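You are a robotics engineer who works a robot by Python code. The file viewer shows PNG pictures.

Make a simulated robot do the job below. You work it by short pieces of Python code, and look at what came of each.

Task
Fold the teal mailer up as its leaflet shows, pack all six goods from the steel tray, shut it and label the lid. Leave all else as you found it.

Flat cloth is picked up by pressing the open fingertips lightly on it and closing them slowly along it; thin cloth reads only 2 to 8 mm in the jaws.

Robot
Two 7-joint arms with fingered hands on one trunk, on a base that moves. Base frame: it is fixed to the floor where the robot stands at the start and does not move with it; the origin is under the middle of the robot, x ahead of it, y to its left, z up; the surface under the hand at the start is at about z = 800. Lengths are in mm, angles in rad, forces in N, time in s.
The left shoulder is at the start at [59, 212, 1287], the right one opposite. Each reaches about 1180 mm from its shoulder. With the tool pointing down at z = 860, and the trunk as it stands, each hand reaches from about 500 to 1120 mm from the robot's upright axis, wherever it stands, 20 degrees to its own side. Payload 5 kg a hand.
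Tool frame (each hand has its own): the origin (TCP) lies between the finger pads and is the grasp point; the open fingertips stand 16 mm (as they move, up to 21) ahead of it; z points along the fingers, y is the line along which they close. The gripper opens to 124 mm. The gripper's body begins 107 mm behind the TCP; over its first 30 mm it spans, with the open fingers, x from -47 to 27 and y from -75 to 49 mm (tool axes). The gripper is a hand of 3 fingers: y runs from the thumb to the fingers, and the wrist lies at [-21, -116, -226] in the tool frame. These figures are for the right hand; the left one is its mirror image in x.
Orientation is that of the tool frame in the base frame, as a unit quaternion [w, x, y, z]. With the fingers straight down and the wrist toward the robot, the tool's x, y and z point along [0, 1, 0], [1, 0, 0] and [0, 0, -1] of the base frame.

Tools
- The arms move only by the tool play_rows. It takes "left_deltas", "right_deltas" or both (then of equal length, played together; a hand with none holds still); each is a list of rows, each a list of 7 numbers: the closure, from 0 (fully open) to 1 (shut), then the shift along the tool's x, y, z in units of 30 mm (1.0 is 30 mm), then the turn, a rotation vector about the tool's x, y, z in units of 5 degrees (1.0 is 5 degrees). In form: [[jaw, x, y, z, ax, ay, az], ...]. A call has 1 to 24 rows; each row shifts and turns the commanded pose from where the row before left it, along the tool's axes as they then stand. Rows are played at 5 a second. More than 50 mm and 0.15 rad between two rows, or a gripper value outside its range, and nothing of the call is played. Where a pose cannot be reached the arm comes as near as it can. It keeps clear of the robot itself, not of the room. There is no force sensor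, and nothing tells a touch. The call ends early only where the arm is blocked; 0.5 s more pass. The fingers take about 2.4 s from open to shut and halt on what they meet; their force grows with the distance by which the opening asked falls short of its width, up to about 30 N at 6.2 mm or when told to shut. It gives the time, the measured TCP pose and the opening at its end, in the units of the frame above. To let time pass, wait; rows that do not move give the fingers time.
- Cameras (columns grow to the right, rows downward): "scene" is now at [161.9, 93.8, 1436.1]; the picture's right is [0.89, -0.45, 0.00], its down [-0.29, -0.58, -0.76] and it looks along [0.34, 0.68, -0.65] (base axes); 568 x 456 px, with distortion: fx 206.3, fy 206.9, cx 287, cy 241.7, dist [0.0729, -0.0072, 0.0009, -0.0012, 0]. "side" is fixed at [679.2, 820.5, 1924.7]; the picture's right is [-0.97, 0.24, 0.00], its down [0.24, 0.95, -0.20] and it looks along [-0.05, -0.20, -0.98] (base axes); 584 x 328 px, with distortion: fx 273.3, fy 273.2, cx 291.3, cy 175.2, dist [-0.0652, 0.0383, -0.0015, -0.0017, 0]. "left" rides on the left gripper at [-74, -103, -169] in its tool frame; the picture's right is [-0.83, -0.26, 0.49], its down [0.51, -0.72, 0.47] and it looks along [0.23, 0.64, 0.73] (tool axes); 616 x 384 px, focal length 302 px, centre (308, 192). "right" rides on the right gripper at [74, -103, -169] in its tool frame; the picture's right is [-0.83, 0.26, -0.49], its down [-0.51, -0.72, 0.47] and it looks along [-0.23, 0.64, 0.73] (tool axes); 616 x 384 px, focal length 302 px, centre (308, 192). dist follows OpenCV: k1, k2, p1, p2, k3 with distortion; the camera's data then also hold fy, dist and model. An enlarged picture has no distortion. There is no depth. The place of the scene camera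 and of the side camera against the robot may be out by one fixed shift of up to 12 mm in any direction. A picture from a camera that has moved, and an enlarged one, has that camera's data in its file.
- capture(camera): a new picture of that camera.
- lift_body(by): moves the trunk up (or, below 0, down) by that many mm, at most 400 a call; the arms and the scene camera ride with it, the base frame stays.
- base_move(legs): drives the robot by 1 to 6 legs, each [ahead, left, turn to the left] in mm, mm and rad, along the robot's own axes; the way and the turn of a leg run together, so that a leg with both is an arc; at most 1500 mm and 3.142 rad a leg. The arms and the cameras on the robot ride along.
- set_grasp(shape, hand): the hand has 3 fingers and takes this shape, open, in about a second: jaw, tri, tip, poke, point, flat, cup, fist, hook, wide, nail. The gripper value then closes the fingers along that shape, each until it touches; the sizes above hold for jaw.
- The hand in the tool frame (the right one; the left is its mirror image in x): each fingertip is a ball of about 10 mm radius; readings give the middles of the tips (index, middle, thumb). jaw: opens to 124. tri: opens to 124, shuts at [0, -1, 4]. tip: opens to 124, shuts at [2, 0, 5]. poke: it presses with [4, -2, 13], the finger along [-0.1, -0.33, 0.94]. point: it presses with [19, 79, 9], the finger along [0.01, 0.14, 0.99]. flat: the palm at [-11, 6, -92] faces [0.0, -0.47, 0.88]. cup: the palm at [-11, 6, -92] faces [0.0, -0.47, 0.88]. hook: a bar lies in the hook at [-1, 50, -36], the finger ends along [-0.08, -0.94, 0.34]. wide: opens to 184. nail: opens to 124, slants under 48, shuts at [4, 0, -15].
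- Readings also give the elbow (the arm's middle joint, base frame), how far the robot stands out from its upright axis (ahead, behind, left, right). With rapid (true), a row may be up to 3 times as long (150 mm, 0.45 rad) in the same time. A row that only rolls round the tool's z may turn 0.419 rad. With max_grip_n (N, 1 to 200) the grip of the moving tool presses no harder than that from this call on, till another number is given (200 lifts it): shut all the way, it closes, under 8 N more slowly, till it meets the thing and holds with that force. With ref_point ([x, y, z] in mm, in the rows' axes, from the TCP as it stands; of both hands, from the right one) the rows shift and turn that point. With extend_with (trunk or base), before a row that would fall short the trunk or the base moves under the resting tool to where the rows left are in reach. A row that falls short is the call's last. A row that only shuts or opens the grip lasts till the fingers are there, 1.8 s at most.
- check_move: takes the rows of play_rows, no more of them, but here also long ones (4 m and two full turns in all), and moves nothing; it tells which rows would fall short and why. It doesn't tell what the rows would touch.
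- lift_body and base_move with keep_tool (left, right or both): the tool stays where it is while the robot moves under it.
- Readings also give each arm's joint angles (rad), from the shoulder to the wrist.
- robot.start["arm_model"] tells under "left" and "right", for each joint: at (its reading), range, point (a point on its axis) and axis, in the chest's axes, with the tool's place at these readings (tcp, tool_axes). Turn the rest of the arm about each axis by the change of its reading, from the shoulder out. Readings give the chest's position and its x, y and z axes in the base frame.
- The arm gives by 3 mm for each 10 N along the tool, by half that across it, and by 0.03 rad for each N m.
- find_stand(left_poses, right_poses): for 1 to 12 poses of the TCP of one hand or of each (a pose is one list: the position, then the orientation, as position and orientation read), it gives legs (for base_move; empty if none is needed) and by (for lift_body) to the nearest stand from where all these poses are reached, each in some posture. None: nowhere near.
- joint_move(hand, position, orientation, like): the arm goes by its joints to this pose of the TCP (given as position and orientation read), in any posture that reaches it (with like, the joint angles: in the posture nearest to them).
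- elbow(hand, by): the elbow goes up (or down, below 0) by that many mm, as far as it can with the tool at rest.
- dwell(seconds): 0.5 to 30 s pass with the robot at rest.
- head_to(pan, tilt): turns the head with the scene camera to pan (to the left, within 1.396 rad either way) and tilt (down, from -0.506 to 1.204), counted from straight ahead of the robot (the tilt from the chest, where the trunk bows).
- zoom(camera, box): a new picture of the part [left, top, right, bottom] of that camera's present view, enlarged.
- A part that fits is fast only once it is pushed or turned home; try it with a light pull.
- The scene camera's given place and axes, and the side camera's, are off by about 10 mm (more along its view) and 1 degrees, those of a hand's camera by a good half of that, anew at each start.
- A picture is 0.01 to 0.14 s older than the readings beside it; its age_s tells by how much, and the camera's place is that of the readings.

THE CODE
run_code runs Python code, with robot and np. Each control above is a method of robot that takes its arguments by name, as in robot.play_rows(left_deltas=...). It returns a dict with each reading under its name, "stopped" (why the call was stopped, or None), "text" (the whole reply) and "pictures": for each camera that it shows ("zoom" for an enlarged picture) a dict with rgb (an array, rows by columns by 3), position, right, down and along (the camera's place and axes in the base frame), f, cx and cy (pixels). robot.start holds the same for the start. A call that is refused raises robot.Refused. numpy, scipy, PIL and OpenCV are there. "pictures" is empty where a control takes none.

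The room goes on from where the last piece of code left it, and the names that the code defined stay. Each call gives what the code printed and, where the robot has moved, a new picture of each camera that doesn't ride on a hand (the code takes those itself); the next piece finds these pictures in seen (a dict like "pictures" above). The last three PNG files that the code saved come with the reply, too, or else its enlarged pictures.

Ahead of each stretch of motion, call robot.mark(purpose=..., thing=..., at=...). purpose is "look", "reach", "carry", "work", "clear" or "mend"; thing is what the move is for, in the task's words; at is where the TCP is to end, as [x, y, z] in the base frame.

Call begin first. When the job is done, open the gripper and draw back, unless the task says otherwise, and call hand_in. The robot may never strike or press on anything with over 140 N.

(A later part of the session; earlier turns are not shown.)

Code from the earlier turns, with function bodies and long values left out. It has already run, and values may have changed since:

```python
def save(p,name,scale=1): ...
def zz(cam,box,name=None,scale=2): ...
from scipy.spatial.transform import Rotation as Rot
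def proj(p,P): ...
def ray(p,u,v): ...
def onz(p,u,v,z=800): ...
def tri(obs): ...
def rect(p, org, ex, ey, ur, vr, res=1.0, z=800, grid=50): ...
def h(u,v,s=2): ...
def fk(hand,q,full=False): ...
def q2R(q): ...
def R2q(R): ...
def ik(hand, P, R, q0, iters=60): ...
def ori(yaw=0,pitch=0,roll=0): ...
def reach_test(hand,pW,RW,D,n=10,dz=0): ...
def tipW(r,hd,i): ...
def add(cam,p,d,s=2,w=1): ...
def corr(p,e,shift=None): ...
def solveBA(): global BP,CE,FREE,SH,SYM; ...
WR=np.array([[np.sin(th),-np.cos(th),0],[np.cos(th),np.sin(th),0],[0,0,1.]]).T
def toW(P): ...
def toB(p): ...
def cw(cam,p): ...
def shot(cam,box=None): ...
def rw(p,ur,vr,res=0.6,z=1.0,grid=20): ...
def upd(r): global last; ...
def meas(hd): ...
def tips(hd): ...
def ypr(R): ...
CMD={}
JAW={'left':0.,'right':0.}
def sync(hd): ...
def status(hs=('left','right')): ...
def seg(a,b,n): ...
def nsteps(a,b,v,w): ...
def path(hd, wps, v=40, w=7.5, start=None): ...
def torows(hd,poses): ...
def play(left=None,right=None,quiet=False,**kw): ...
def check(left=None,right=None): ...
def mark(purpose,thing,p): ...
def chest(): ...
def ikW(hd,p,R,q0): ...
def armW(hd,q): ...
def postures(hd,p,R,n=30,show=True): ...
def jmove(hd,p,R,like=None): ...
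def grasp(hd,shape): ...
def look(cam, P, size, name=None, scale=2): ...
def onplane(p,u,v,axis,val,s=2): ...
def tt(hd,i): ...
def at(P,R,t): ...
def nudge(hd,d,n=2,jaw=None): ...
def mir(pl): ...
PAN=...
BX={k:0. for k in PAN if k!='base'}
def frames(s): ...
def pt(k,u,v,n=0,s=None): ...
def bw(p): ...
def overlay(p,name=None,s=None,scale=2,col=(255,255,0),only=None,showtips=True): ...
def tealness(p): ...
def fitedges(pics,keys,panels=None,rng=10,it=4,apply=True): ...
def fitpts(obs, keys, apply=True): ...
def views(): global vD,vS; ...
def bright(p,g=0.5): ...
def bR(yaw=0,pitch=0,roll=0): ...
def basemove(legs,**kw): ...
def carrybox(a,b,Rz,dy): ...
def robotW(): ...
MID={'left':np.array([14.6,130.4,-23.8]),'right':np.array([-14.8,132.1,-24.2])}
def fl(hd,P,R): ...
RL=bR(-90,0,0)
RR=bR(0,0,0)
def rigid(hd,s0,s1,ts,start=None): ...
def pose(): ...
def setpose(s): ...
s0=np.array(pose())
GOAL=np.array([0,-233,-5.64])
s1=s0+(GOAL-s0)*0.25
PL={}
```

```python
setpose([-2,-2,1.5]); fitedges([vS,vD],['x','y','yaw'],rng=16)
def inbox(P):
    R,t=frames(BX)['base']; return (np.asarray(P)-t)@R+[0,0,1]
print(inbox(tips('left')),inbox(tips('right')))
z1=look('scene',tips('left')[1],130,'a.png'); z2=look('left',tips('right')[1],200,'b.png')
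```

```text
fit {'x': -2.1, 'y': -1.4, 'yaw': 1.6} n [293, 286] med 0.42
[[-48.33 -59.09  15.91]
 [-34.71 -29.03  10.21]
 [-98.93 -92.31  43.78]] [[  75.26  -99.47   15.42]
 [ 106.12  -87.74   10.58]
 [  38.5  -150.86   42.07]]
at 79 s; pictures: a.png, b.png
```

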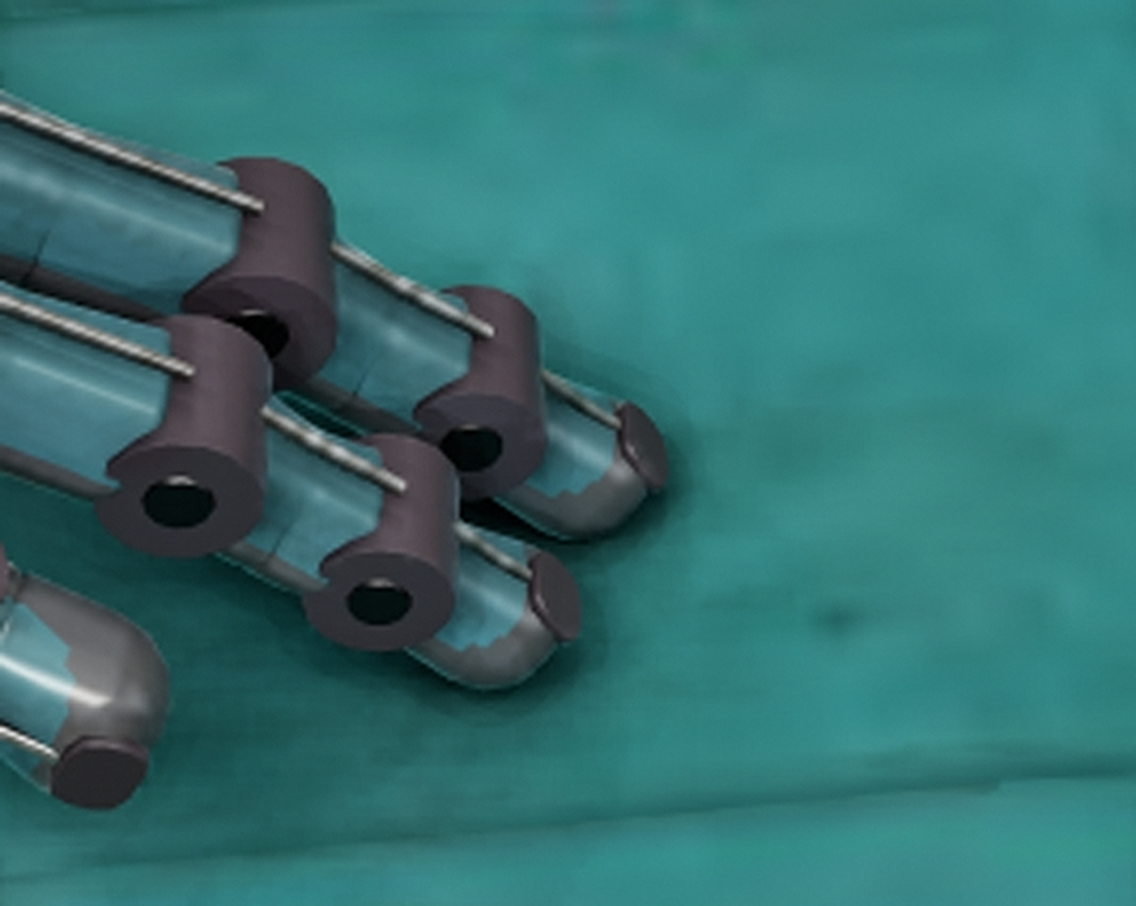

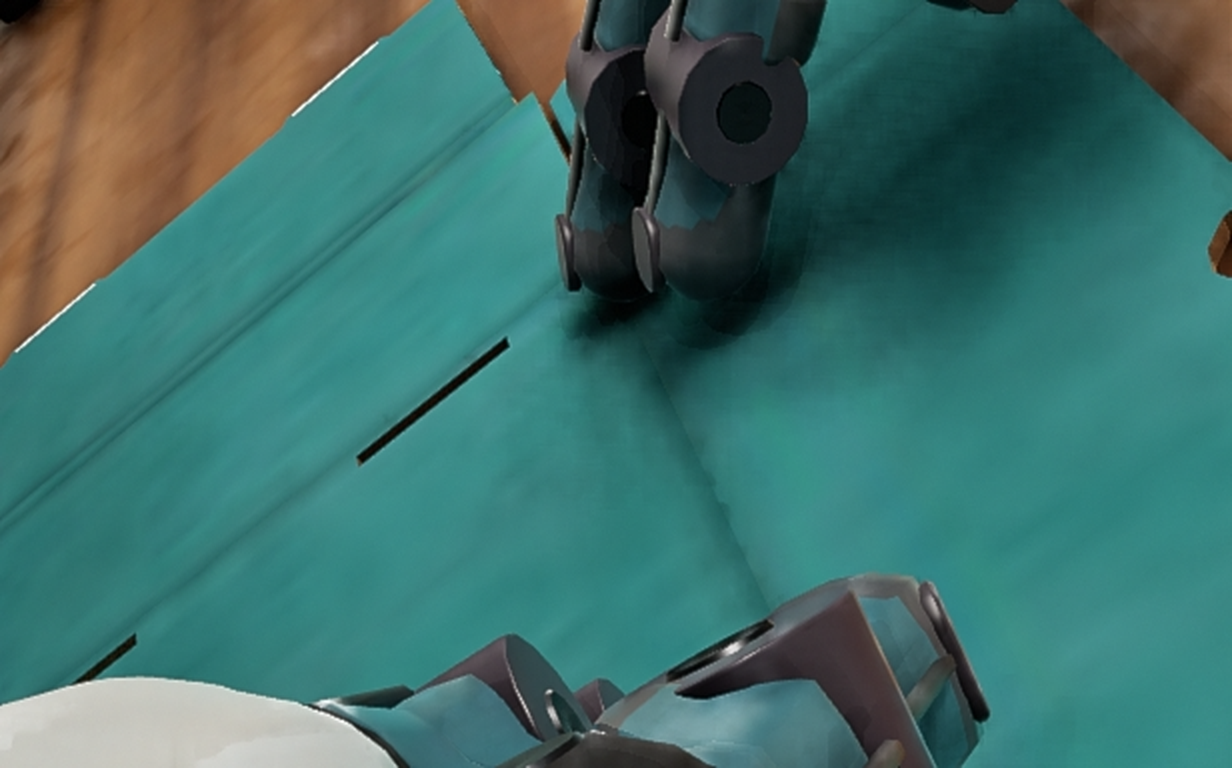

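```python
RL=bR(-55,0,0); RR=bR(0,0,0)
mark('mend','teal mailer',fl('right',bw([255,89,7]),RR))
PL={'left':path('left',[(CMD['left'][0]+[0,0,14],None,None,14),(fl('left',bw([-250,91,30]),RL),RL,0,40),(fl('left',bw([-250,91,7]),RL),RL,0,8)]),
    'right':path('right',[(CMD['right'][0]+[0,0,14],None,None,14),(fl('right',bw([255,89,30]),RR),RR,0,40),(fl('right',bw([255,89,7]),RR),RR,0,8)])}
print([len(v) for v in PL.values()]); check(**PL)
```

```text
[9, 10]
every row is in reach
left fingertips at the last pose, as now bent (base frame): [[452.0, 1059.0, 812.0], [476.0, 1081.0, 806.0], [393.0, 1046.0, 840.0]]
right fingertips at the last pose, as now bent (base frame): [[711.0, 670.0, 813.0], [739.0, 651.0, 807.0], [650.0, 674.0, 840.0]]
at 79 s; pictures: scene, side
```

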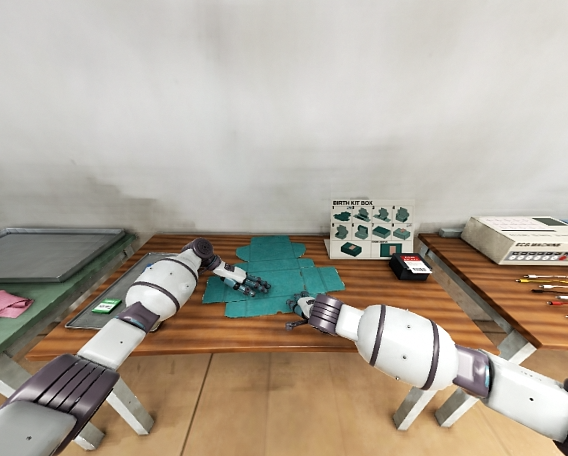

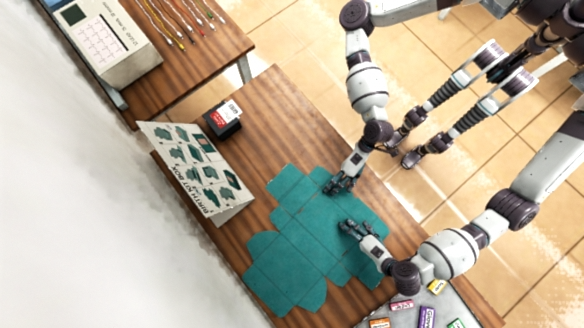

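```python
play(**PL); print(inbox(tips('left'))[1],inbox(tips('right'))[1])
s0=np.array(pose()); s1=s0+(GOAL-s0)*0.3
mark('work','teal mailer',rigid('right',s0,GOAL,[1])[0][0])
PL={}
for hd in('left','right'):
    a=nudge(hd,[0,-9,0],2); PL[hd]=a+rigid(hd,s0,s1,[.1,.25,.45,.65,.85,1],start=a[-1][:2])
play(**PL); setpose(s1); print(s1)
views(); fitedges([vS,vD],['x','y','yaw'],rng=16); overlay(vS,'a.png')
```

```text
left p [-348.8   -7.3  -17.4] ypr [-53.6   0.5  -0.2] err [ 1.7 -0.7 -0.6] [ 0.1 -0.6 -0.1] w 119.1 flat elb [-486. -497.  208.] q [ 1.14  0.58 -0.42  1.03  1.2  -1.2  -0.9 ]
   tips [[-244.5, 49.5, 13.6], [-252.9, 81.9, 9.0], [-264.4, -7.4, 41.8]] tool [[-16.3, 118.0, -29.8], [14.8, 130.4, -25.2], [-50.4, 68.4, -58.4]]
right p [239.  -35.9 -17. ] ypr [1.6 0.1 0.1] err [-0.1  2.   0.2] [0.1 0.1 0.1] w 0.0 flat elb [ 443. -548.  288.] q [ 1.42  0.65 -1.25  1.3   0.79 -0.87  0.64]
   tips [[220.3, 83.4, 13.9], [250.1, 96.4, 7.5], [186.2, 30.7, 41.5]] tool [[15.4, 119.9, -30.7], [-14.7, 132.0, -24.3], [51.0, 68.2, -58.3]]
[-248.42   90.07    8.98] [254.73  90.88   7.52]
left p [-349.5  -72.6  -17.4] ypr [-55.2   0.8  -0.2] err [ 0.7 -0.6 -0.6] [ 0.3 -0.8  0.4] w 119.1 flat elb [-526. -558.  182.] q [ 0.98  0.66 -0.38  1.28  1.23 -1.21 -0.82]
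   tips [[-243.7, -18.8, 14.1], [-250.4, 13.6, 9.5], [-265.4, -75.3, 42.2]] tool [[-16.3, 118.0, -29.8], [14.2, 130.9, -25.1], [-50.4, 68.4, -58.4]]
right p [ 238.5 -125.   -16.4] ypr [-0.6  0.7 -0. ] err [0.6 0.5 0.8] [ 0.7 -0.   0. ] w 0.0 flat elb [ 497. -610.  281.] q [ 1.32  0.8  -1.24  1.6   0.65 -0.95  0.84]
   tips [[224.4, -5.3, 15.7], [255.3, 4.4, 7.8], [188.2, -56.9, 42.7]] tool [[15.4, 119.9, -30.7], [-15.4, 129.8, -22.7], [51.0, 68.2, -58.3]]
[ -1.48 -70.87  -0.6 ]
fit {'x': -3.7, 'y': -73.8, 'yaw': -1.2} n [308, 300] med 0.49
at 85 s; pictures: scene, side, a.png
```

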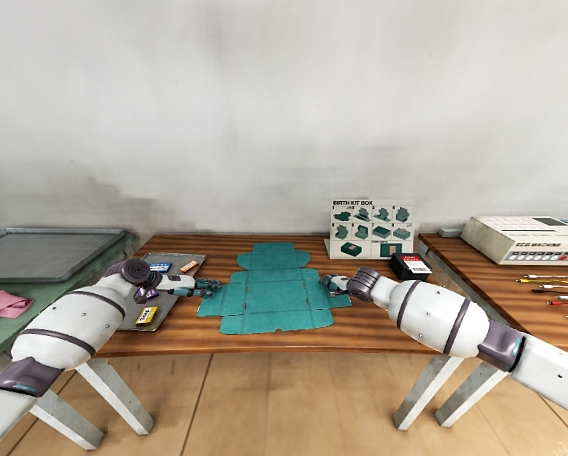

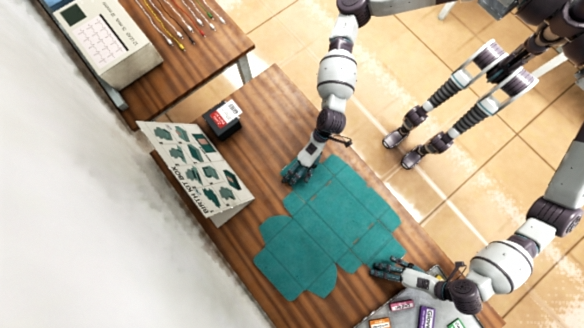

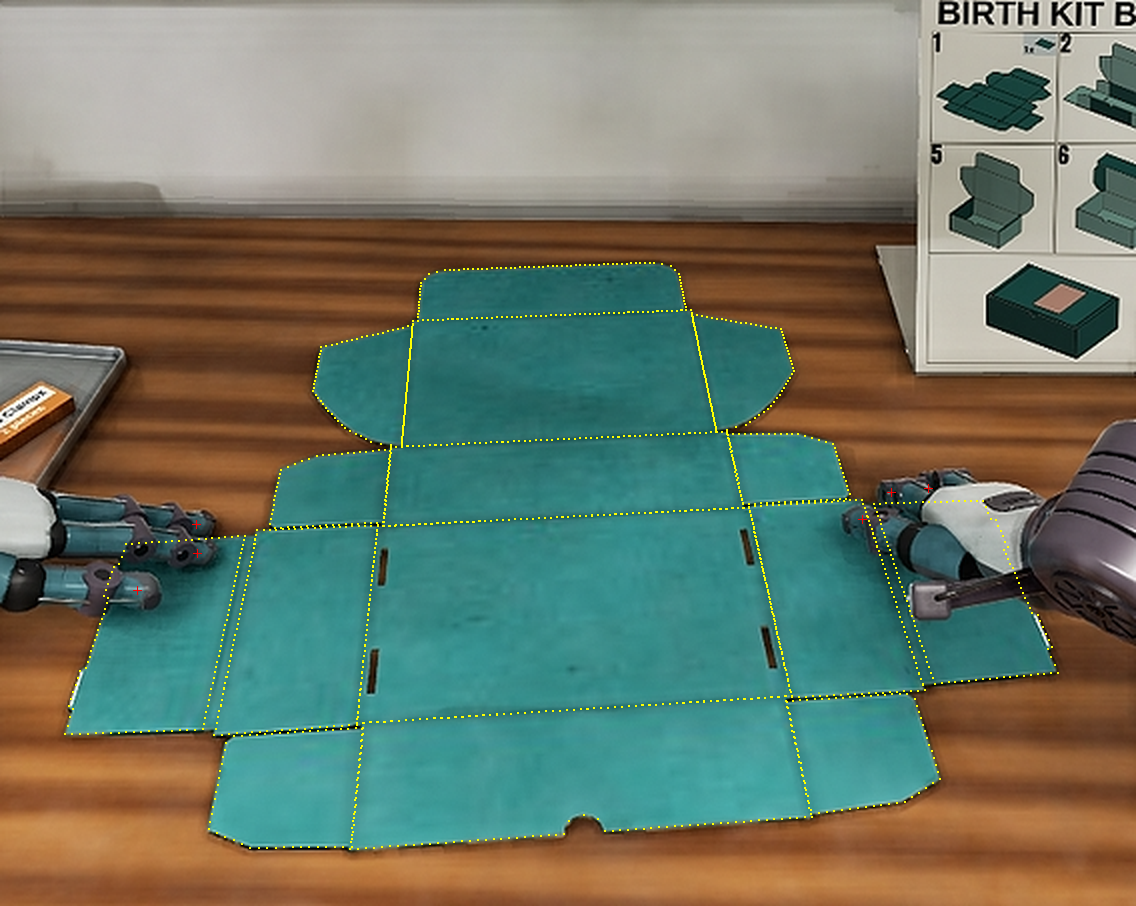

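```python
GOAL=np.array([0,-243,-5.64]); s0=np.array(pose())
ts=np.array([.04,.12,.22,.33,.44,.55,.66,.77,.87,.95,1])
PL={hd:rigid(hd,s0,GOAL,ts) for hd in('left','right')}
play(**PL); setpose(GOAL)
views(); fitedges([vS,vD],['x','y','yaw'],rng=16); overlay(vS,'a.png'); save(rw(vD,(-340,340),(-420,180),0.6,1,50),'b.png')
```

```text
left p [-343.7 -214.8  -17. ] ypr [-59.8   1.    0.1] err [ 1.6 -0.8 -0.2] [ 0.6 -0.8  0.3] w 119.1 flat elb [-606. -673.  178.] q [ 0.65  0.84 -0.3   1.7   1.29 -1.15 -0.7 ]
   tips [[-234.0, -169.9, 14.8], [-237.3, -136.5, 10.1], [-260.1, -224.6, 42.5]] tool [[-16.3, 118.0, -29.8], [14.3, 131.8, -24.8], [-50.4, 68.4, -58.4]]
right p [ 236.9 -312.9  -15.8] ypr [-5.   0.5  0.1] err [0.1 0.5 1.4] [0.5 0.  0.1] w 0.0 flat elb [ 567. -726.  302.] q [ 1.14  1.06 -1.25  2.09  0.42 -1.09  1.19]
   tips [[232.1, -192.4, 16.0], [263.6, -185.2, 8.0], [192.1, -241.0, 43.2]] tool [[15.4, 119.9, -30.7], [-15.4, 129.8, -22.7], [51.0, 68.2, -58.3]]
fit {'x': -1.4, 'y': -239.9, 'yaw': -6.1} n [262, 296] med 0.54
at 87 s; pictures: scene, side, a.png, b.png
```

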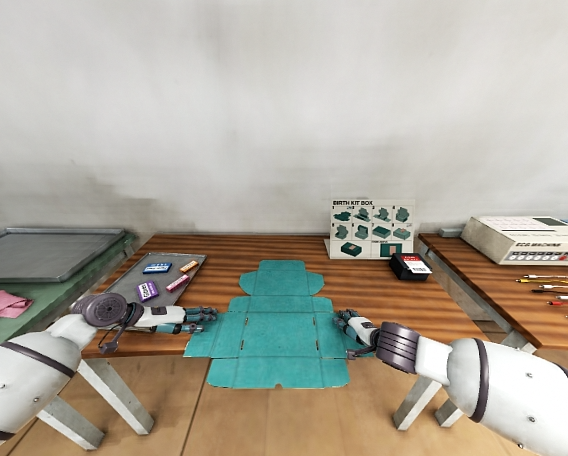

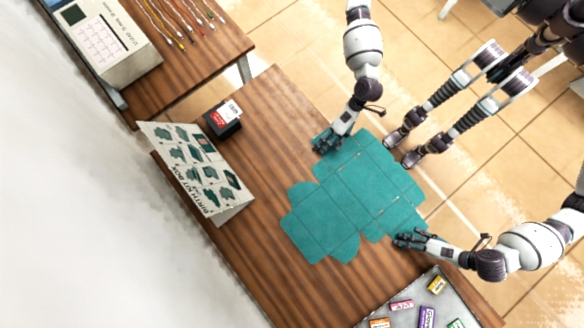

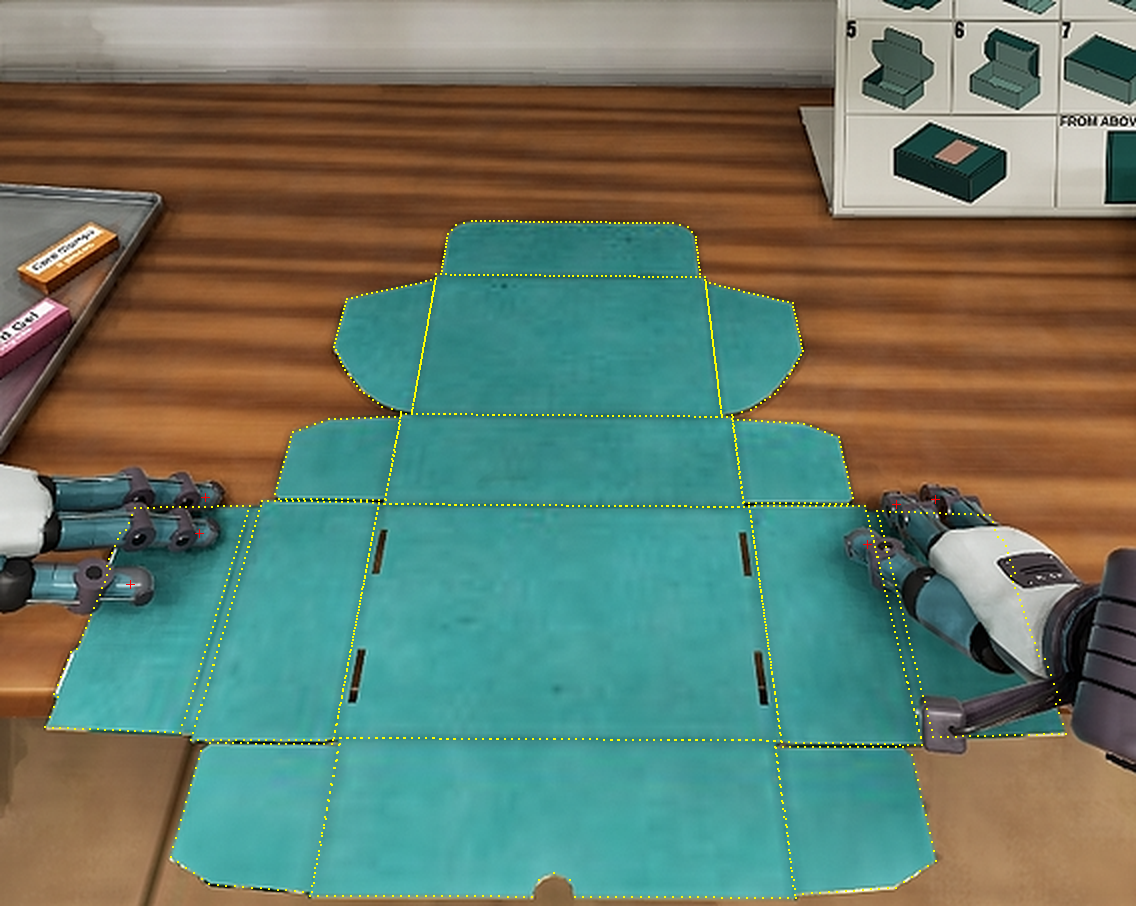

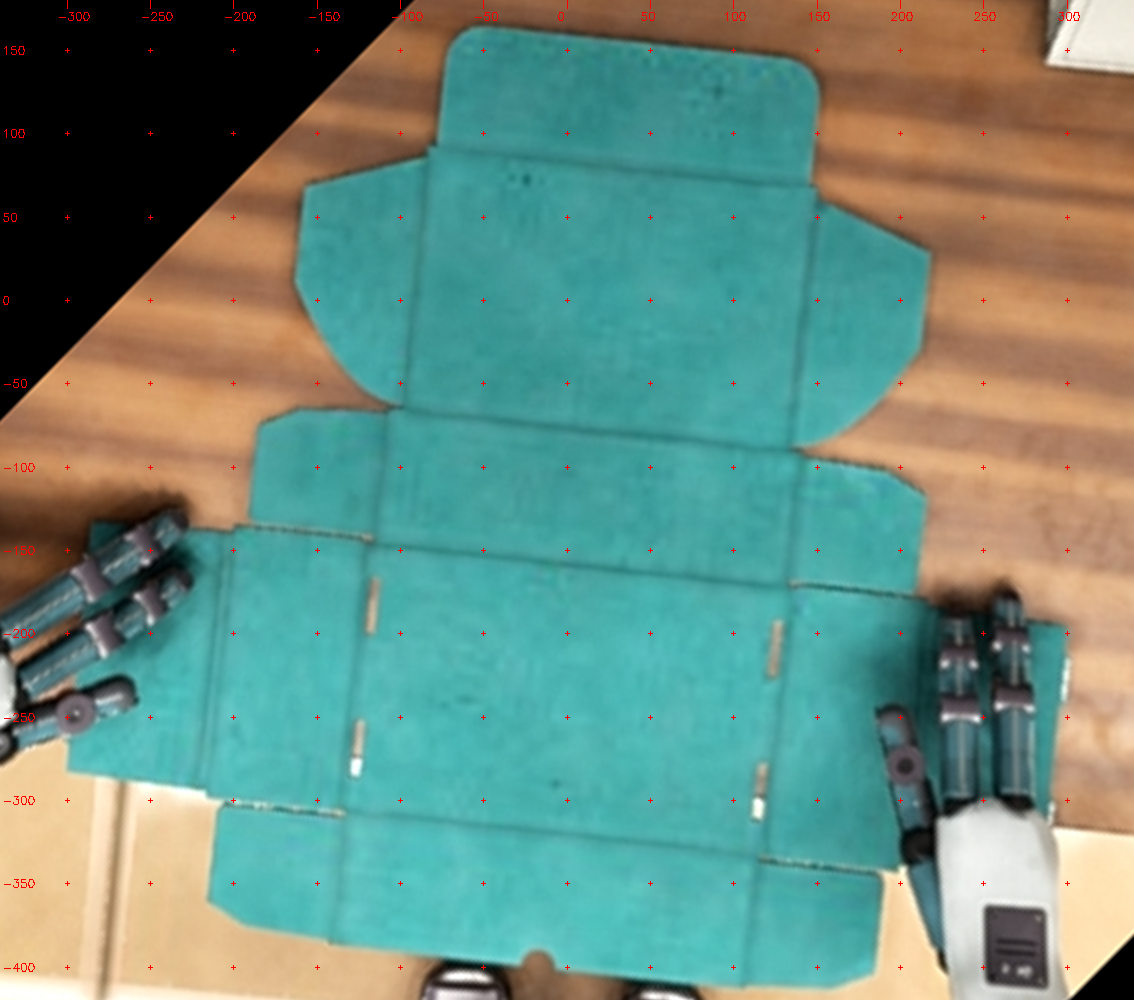

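```python
import matplotlib
from matplotlib.path import Path as MPath
```

```text
Traceback (most recent call last):
  File "code34", line 2, in <module>
    import matplotlib
ModuleNotFoundError: No module named 'matplotlib'
at 87 s; pictures: none, as the robot has not moved
```

```python
def chain(pts,r,step=9):
    out=[]
    for a,b in zip(pts[:-1],pts[1:]):
        a=np.array(a,float);b=np.array(b,float); n=int(np.linalg.norm(b-a)/step)+2
        out+=[(*(a+(b-a)*t),r) for t in np.linspace(0,1,n)]
    return out
def handmodel(hd,shape,c=0):
    M={}
    M['palm']=chain([(8,42,-97),(-2,-40,-150)],21,15)+chain([(-16,46,-97),(-18,-40,-150)],21,15)
    M['wrist']=chain([(-21,-70,-168),(-21,-90,-190)],40,20)+chain([(-45,-116,-226),(5,-116,-226)],52,25)
    M['cam']=[(78,-110,-178,24)]+chain([(70,-112,-185),(20,-112,-200)],10,15)
    if shape=='flat':
        M['mid']=chain([(-15,57,-90),(-15,113,-39.5)],12)+chain([(-15,113,-39.5),(-15,134.5,-21)],10)
        M['idx']=chain([(15,52,-90),(15,104,-44)],12)+chain([(15,104,-44),(15.5,123,-27.5)],10)
        M['th']=chain([(15,-35,-125),(37,15,-92)],20)+chain([(37,15,-92),(48,48,-71)],13)+chain([(48,48,-71),(52,72,-56)],11)
    else:
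        hw=(124*(1-c))/2+10
        if shape=='nail' and hw<40:
            ip=[(12,52,-90),(8,hw+35,-44),(5,hw+20,-18),(4,hw,-11)]; tp=[(0,-hw-30,-62),(2,-hw-24,-25),(3,-hw+2,-12)]
        else:
            ip=[(13,52,-90),(11,0.55*hw+42,-48),(10,0.8*hw+20,-17),(9 if shape=='jaw' else 2,hw-1,7)]; tp=[(0,-0.35*hw-36,-62),(0,-0.8*hw-14,-25),(0,-hw,6)]
        M['idx']=chain(ip[:3],12)+chain(ip[2:],10)
        M['th']=chain([(3,-35,-120),tp[0]],20)+chain(tp[:2],13)+chain(tp[1:],11)
        if shape=='jaw': M['mid']=chain([(-16,57,-92),(-16,0.55*hw+47,-50),(-16,0.8*hw+21,-17)],12)+chain([(-16,0.8*hw+21,-17),(-16,hw-1,7)],10)
        else: M['mid']=chain([(-15,57,-90),(-14,45,-42),(-14,15,-38),(-13,-4,-57)],12)
    M={k:np.array(v,float) for k,v in M.items()}
    if hd=='left':
        for v in M.values(): v[:,0]*=-1
    return M
def polydist(Q,pl):
    P=np.array(pl,float); A=P; B=np.roll(P,-1,0); q=Q[:,None,:2]; d=B-A
    t=np.clip(((q-A)*d).sum(-1)/(d*d).sum(-1),0,1); de=np.linalg.norm(q-A-t[...,None]*d,axis=-1).min(1)
    with np.errstate(all='ignore'):
        cr=((A[:,1]>q[...,1])!=(B[:,1]>q[...,1]))&(q[...,0]<d[:,0]*(q[...,1]-A[:,1])/d[:,1]+A[:,0])
    de[cr.sum(1)%2==1]=0
    return np.hypot(de,Q[:,2])
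def spheres(hd,shape,ps):
    return {k:(ps[0]+v[:,:3]@ps[1].T,v[:,3]) for k,v in handmodel(hd,shape,ps[2] if len(ps)>2 else 0).items()}
def clear(hd,shape,ps,s=None,other=None):
    F=frames(s or BX); out={}
    for k,(C,r) in spheres(hd,shape,ps).items():
        for n,(par,o,a,pl) in PAN.items():
            R,t=F[n]; out[k,n]=(polydist((C-t)@R,pl)-r-1).min()
        e=(C[:,1]+288+0.0988*C[:,0])*0.995; dz=np.maximum(C[:,2],-30-C[:,2])
        out[k,'table']=(np.where(e>0,dz,np.hypot(e,np.maximum(dz,0)))-r).min()
        if other:
            for k2,(C2,r2) in spheres(*other).items(): out[k,'o_'+k2]=(np.linalg.norm(C[:,None]-C2,axis=-1)-r[:,None]-r2).min()
    return out
def report(hd,shape,poses,states=None,other=None,lim=8):
    best={}
    for i,ps in enumerate(poses):
        s=None if states is None else {**BX,**states[min(i,len(states)-1)]}
        ot=None if other is None else (other[0],other[1],other[2][min(i,len(other[2])-1)])
        for k,v in clear(hd,shape,ps,s,ot).items():
            if v<lim and (k not in best or v<best[k][0]): best[k]=(v,i)
    print(hd,len(poses),'rows:',', '.join('%s-%s %.0f@%d'%(*k,*v) for k,v in sorted(best.items(),key=lambda x:x[1])))
BALL={'right':np.array([-15,134.5,-21.]),'left':np.array([15,134.5,-21.])}
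def fb(hd,P,R): return at(P,R,BALL[hd])
def fpose(hd,Pb,yaw,pitch=0,roll=0,v=None):
    R=bR(yaw,pitch,roll); return (fb(hd,bw(Pb),R),R,0,v)
def frontpt(a,r=62,u=30,off=11):
    a=np.radians(a); return [u,-81-r*np.cos(a)-off*np.sin(a),1+r*np.sin(a)-off*np.cos(a)]
PLl=path('left',[(CMD['left'][0]+[0,3,16],None,None,16),fpose('left',[-60,35,35],-100,v=40),fpose('left',[-32,25,20],-105,v=20),fpose('left',[-32,25,3],-105,v=6)])
PLr=path('right',[(CMD['right'][0]+[0,3,18],None,None,18),fpose('right',[170,-130,60],30,18),fpose('right',[95,-200,10],48,34),fpose('right',[75,-185,-22],50,38,v=25),fpose('right',frontpt(0,off=20),50,38,v=25)])
report('left','flat',PLl); report('right','flat',PLr); check(left=PLl,right=PLr)
angs=np.arange(0,126,7.)
arc=[fpose('right',frontpt(a),50-a*0.1,38-min(a,90)*0.3)[:3] for a in angs]
report('right','flat',arc,[{'F':a} for a in angs],other=('left','flat',[PLl[-1]])); report('left','flat',[PLl[-1]]*len(angs),[{'F':a} for a in angs])
check(right=[PLr[-1]]+arc)
```

```text
left 14 rows: mid-base -9@13, mid-table -7@13, idx-base -2@13, idx-table -0@13, mid-IL 1@0, idx-IL 7@0
right 16 rows: mid-table 3@0, mid-IR 5@0, mid-F 6@15, idx-IR 7@0
every row is in reach
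left fingertips at the last pose, as now bent (base frame): [[300.0, 752.0, 812.0], [333.0, 743.0, 807.0], [258.0, 795.0, 840.0]]
right fingertips at the last pose, as now bent (base frame): [[170.0, 607.0, 779.0], [203.0, 611.0, 780.0], [121.0, 562.0, 770.0]]
right 18 rows: mid-F -3@0, idx-F 7@0
left 18 rows: mid-base -9@0, mid-table -7@0, idx-base -2@0, idx-table -0@0
every row is in reach
right fingertips at the last pose, as now bent (base frame): [[244.0, 649.0, 867.0], [277.0, 645.0, 861.0], [188.0, 617.0, 884.0]]
at 87 s; pictures: scene, side
```

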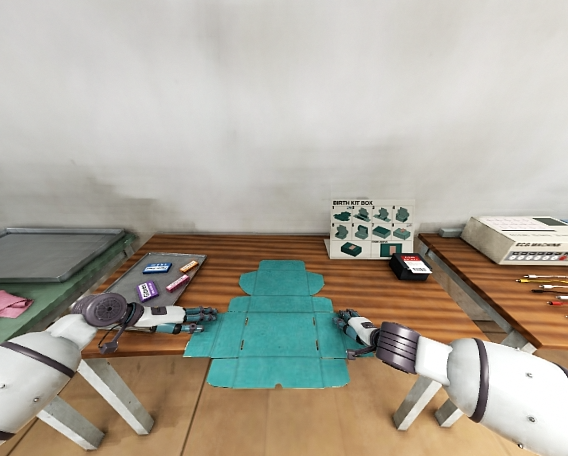

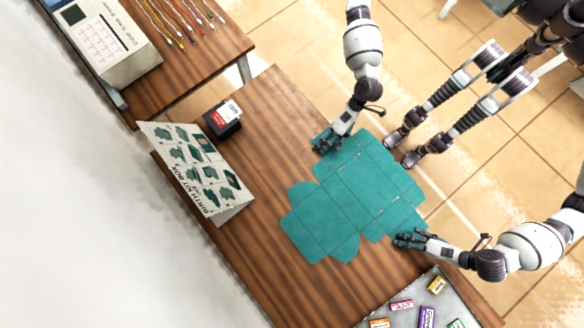

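```python
BALL={'right':np.array([-15,132.5,-23.5]),'left':np.array([15,132.,-23.5])}
PLl=path('left',[(CMD['left'][0]+[0,3,16],None,None,16),fpose('left',[-60,35,35],-100,v=40),fpose('left',[-32,25,20],-105,v=20),fpose('left',[-32,25,2],-105,v=6)])
PLr=path('right',[(CMD['right'][0]+[0,3,18],None,None,18),fpose('right',[170,-130,60],30,18),fpose('right',[95,-200,10],48,34),fpose('right',[75,-185,-22],50,38,v=25),fpose('right',frontpt(0,off=20),50,38,v=25)])
mark('reach','front wall of the mailer',PLr[-1][0])
play(left=PLl,right=PLr)
def farc(angs): return [fpose('right',frontpt(a),50-a*0.1,38-np.clip(a,0,90)*0.3)[:3] for a in angs]
mark('work','front wall of the mailer',farc([105])[0][0])
play(right=farc(np.arange(0,61,7.5))); status(('left',))
BX['F']=60; views(); fitedges([vS,vD],['x','y','yaw'],panels=[k for k in PAN if 'F' not in k]); overlay(vS,'a.png'); overlay(vD,'b.png'); overlay(shot('right'),'c.png')
```

```text
left p [-156.9 -176.8  -18.7] ypr [-111.     1.4    0.5] err [2.2 1.4 2.8] [-0.1 -1.5  0.1] w 119.1 flat elb [-459. -512.  179.] q [ 1.08  0.52 -0.64  1.35  1.42 -1.57 -1.38]
   tips [[-53.4, -234.3, 13.9], [-27.9, -210.8, 10.3], [-112.6, -248.3, 41.0]] tool [[-16.3, 118.0, -29.8], [14.7, 133.3, -25.6], [-50.4, 68.4, -58.4]]
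right p [  66.  -459.7 -117.4] ypr [43.8 38.   0.1] err [1.3 0.9 1.7] [-0.1  0.  -0. ] w 0.0 flat elb [ 545. -838.  217.] q [ 0.61  1.02 -1.23  1.97 -1.76 -0.29  2.41]
   tips [[2.5, -415.8, -19.4], [15.4, -385.2, -17.9], [16.9, -482.1, -29.4]] tool [[15.4, 119.9, -30.7], [-15.1, 131.2, -23.8], [51.0, 68.2, -58.3]]
right p [  76.5 -468.5  -19.7] ypr [38.3 19.6 -0. ] err [ 1.3 -3.4 -1.5] [-0.3 -0.3  0.4] w 0.0 flat elb [ 583. -766.  312.] q [ 1.09  1.15 -1.58  2.33 -0.22 -0.56  1.18]
   tips [[0.8, -397.5, 49.4], [17.2, -372.1, 40.6], [8.7, -465.0, 58.1]] tool [[15.4, 119.9, -30.7], [-13.2, 126.2, -19.1], [51.0, 68.2, -58.3]]
left p [-156.  -176.4  -15.1] ypr [-110.7    3.4    0.4] err [3.1 1.7 6.4] [-0.8 -3.3  0.4] w 0.0 flat elb [-456. -510.  177.] q [ 1.08  0.52 -0.62  1.34  1.45 -1.57 -1.39]
   tips [[-51.2, -231.9, 23.2], [-28.3, -207.1, 17.3], [-113.2, -246.8, 46.9]] tool [[-14.7, 119.7, -31.4], [16.5, 132.0, -24.6], [-50.4, 68.4, -58.4]]
fit {'x': 0.8, 'y': -239.1, 'yaw': -5.0} n [180, 186] med 0.24
at 93 s; pictures: scene, side, a.png, b.png, c.png
```

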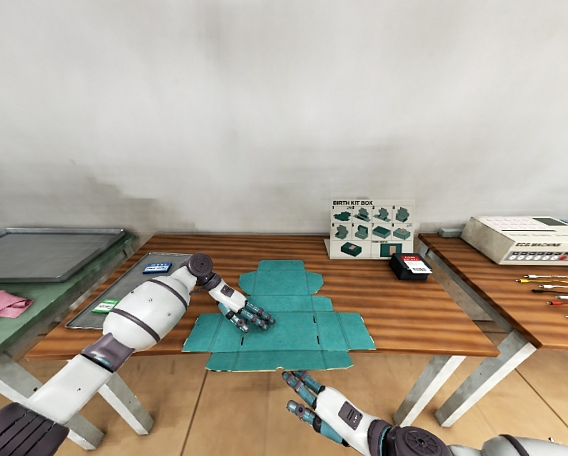

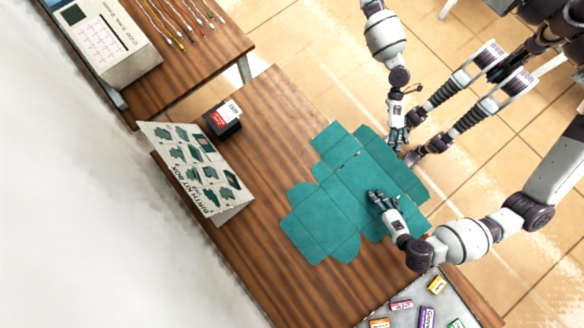

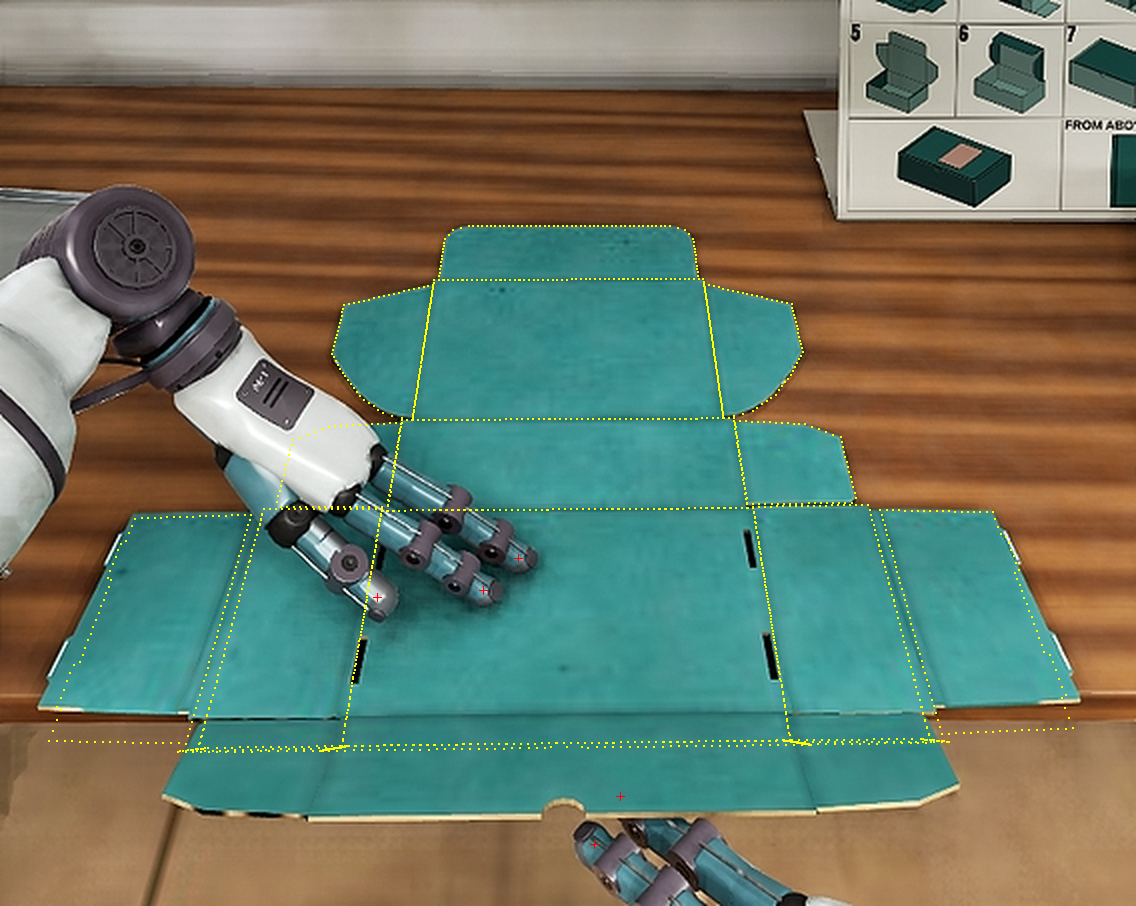

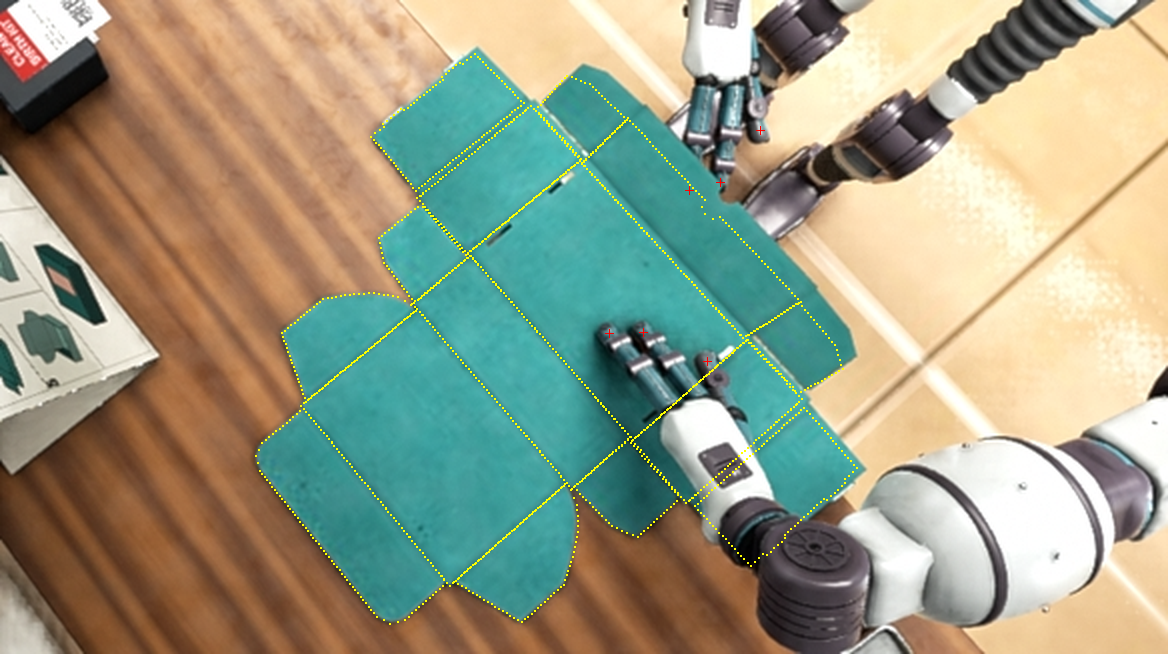

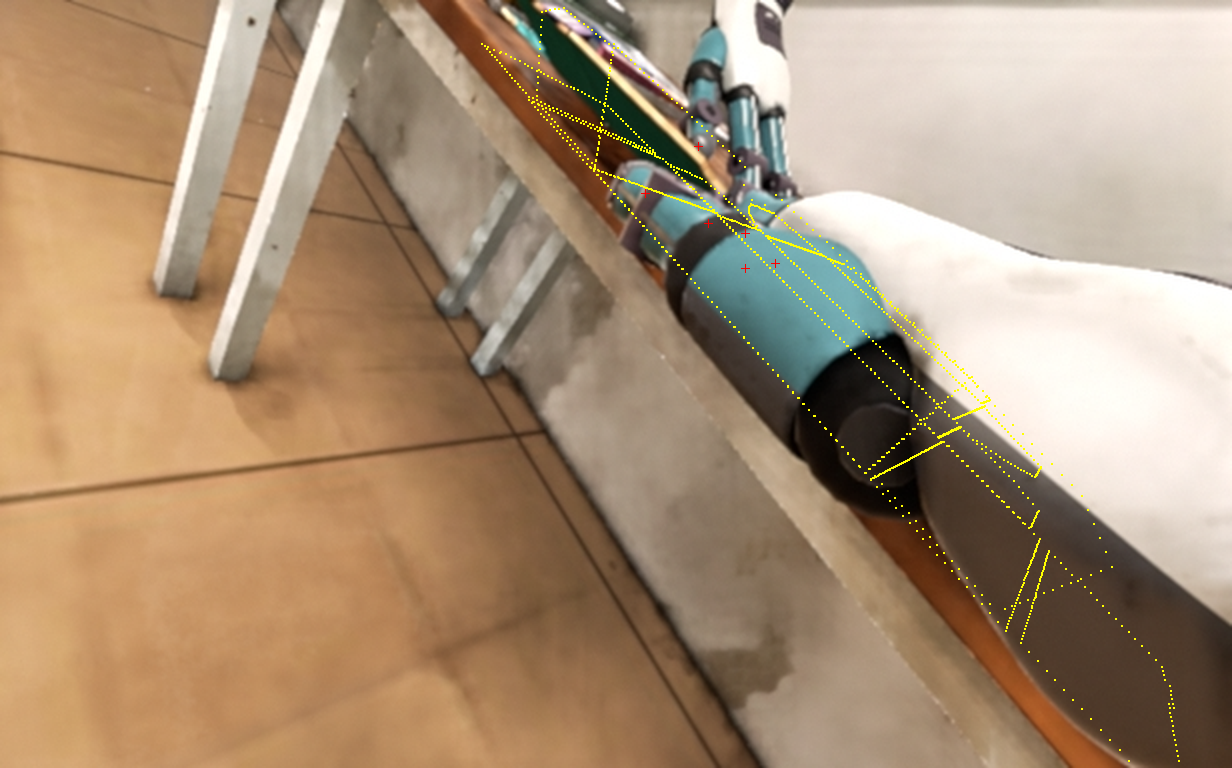

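```python
BX.update(z=10,rx=-7,B=7,F=35,ry=0)
fitedges([vS,vD],['x','y','yaw','z','rx','B','F'],rng=12)
fitpts([(vS,'eFL',(-202,-144),(163,794)),(vS,'eFR',(202,-144),(959,785)),(vS,'F',(-125,-162),(308,816)),(vS,'F',(125,-162),(818,809)),(vD,'eFR',(202,-144),(584,64)),(vD,'eFL',(-202,-144),(857,357))],['F','eFL','eFR'],apply=False)
overlay(vS,'a.png'); overlay(vD,'b.png'); overlay(shot('left'),'c.png')
```

```text
fit {'x': 0.0, 'y': -237.2, 'yaw': -5.2, 'z': 11.9, 'rx': -8.2, 'B': 7.9, 'F': 20.5} n [325, 299] med 0.36
fit {'F': 20.5, 'eFL': -0.5, 'eFR': -0.4} res [ 0.1 -0.  -0.8  0.2  0.2 -0.4 -1.2  0.3 -1.6  0.1  0.1 -0.1]
at 93 s; pictures: a.png, b.png, c.png
```

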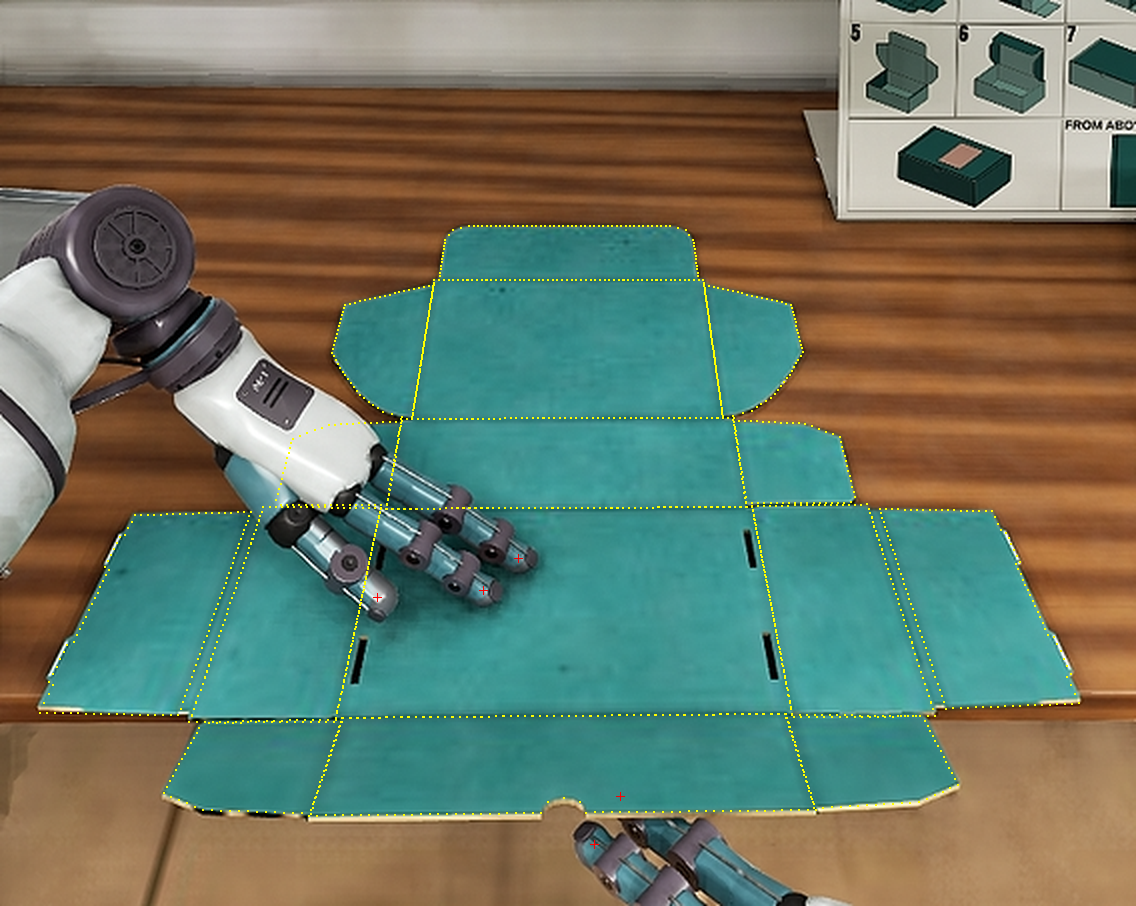

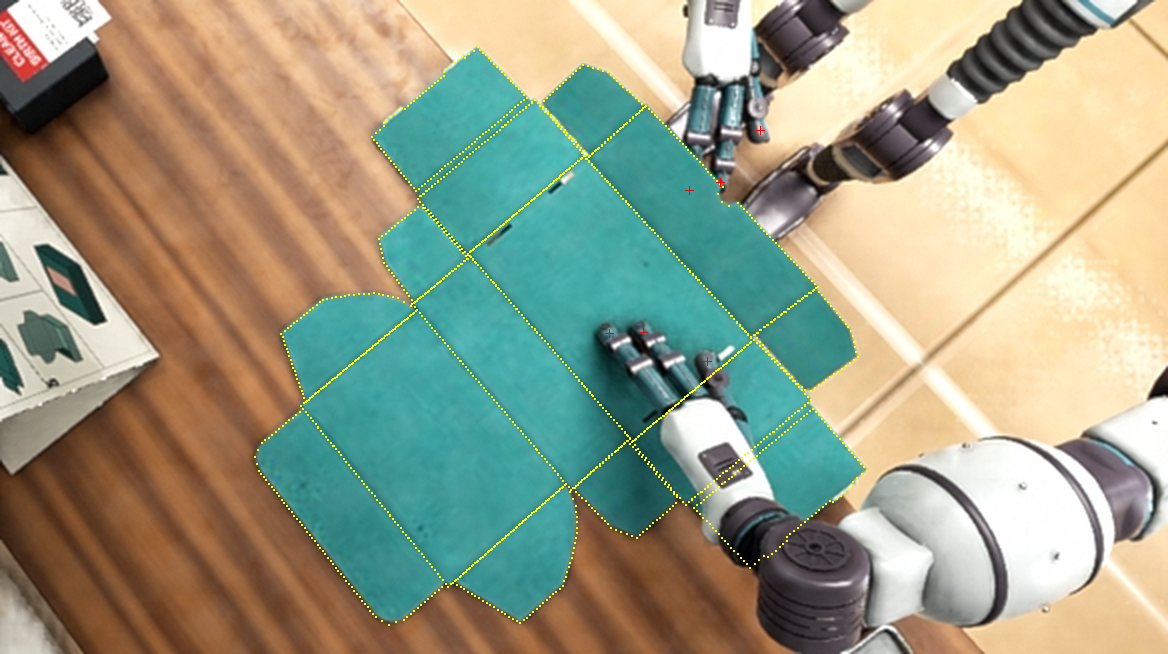

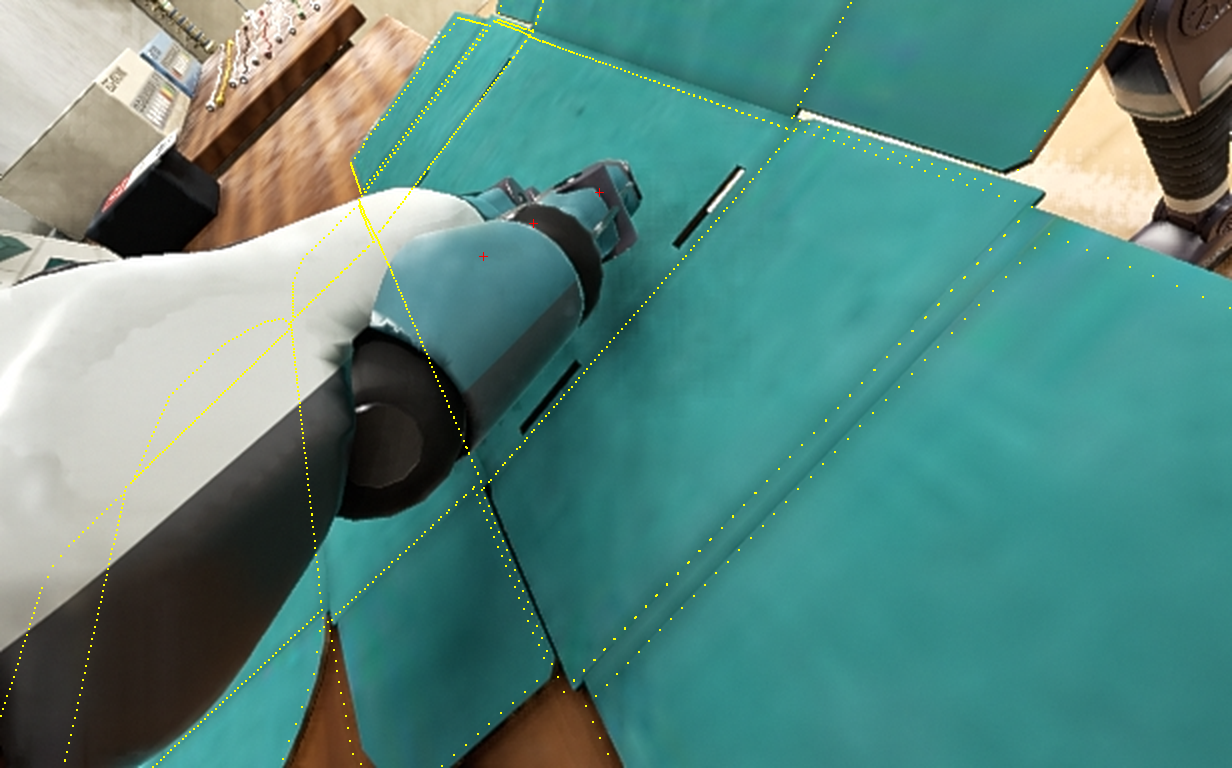

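```python
BX.update(z=0,rx=0,B=0,x=0,y=-239,yaw=-5.3)
def farc(angs,r=66): return [fpose('right',frontpt(a,r=r),50-a*0.1,38-np.clip(a,0,90)*0.3)[:3] for a in angs]
play(left=nudge('left',[0,0,-13],3),right=farc([60,60,62,68,75,82,89,96]))
BX['F']=85; views(); fitedges([vS,vD],['x','y','yaw','z','rx','B'],panels=[k for k in PAN if 'F' not in k]); overlay(vS,'a.png'); overlay(vD,'b.png'); vL=shot('left'); overlay(vL,'c.png')
```

```text
left p [-154.4 -175.9  -24. ] ypr [-110.8    4.2    0.7] err [ 4.6  2.2 10.5] [-0.9 -4.2  0.3] w 119.0 flat elb [-457. -513.  172.] q [ 1.07  0.51 -0.62  1.32  1.46 -1.56 -1.42]
   tips [[-52.6, -233.2, 13.4], [-27.7, -208.2, 10.2], [-112.7, -246.4, 38.6]] tool [[-17.1, 118.0, -29.1], [15.1, 132.1, -24.4], [-50.4, 68.4, -58.4]]
right p [  81.7 -441.    19.5] ypr [35.6 10.8 -0.4] err [-0.3 -3.2  0.1] [ 0.  -0.4  0.4] w 0.0 flat elb [ 579. -716.  340.] q [ 1.34  1.11 -1.66  2.37  0.2  -0.74  1.  ]
   tips [[3.8, -359.0, 72.0], [20.2, -330.7, 69.3], [7.2, -425.3, 89.2]] tool [[15.4, 119.9, -30.7], [-14.4, 132.6, -25.4], [51.0, 68.2, -58.3]]
fit {'x': 0.1, 'y': -238.8, 'yaw': -5.2, 'z': -1.6, 'rx': 1.2, 'B': -1.4} n [304, 227] med 0.23
at 95 s; pictures: scene, side, a.png, b.png, c.png
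```

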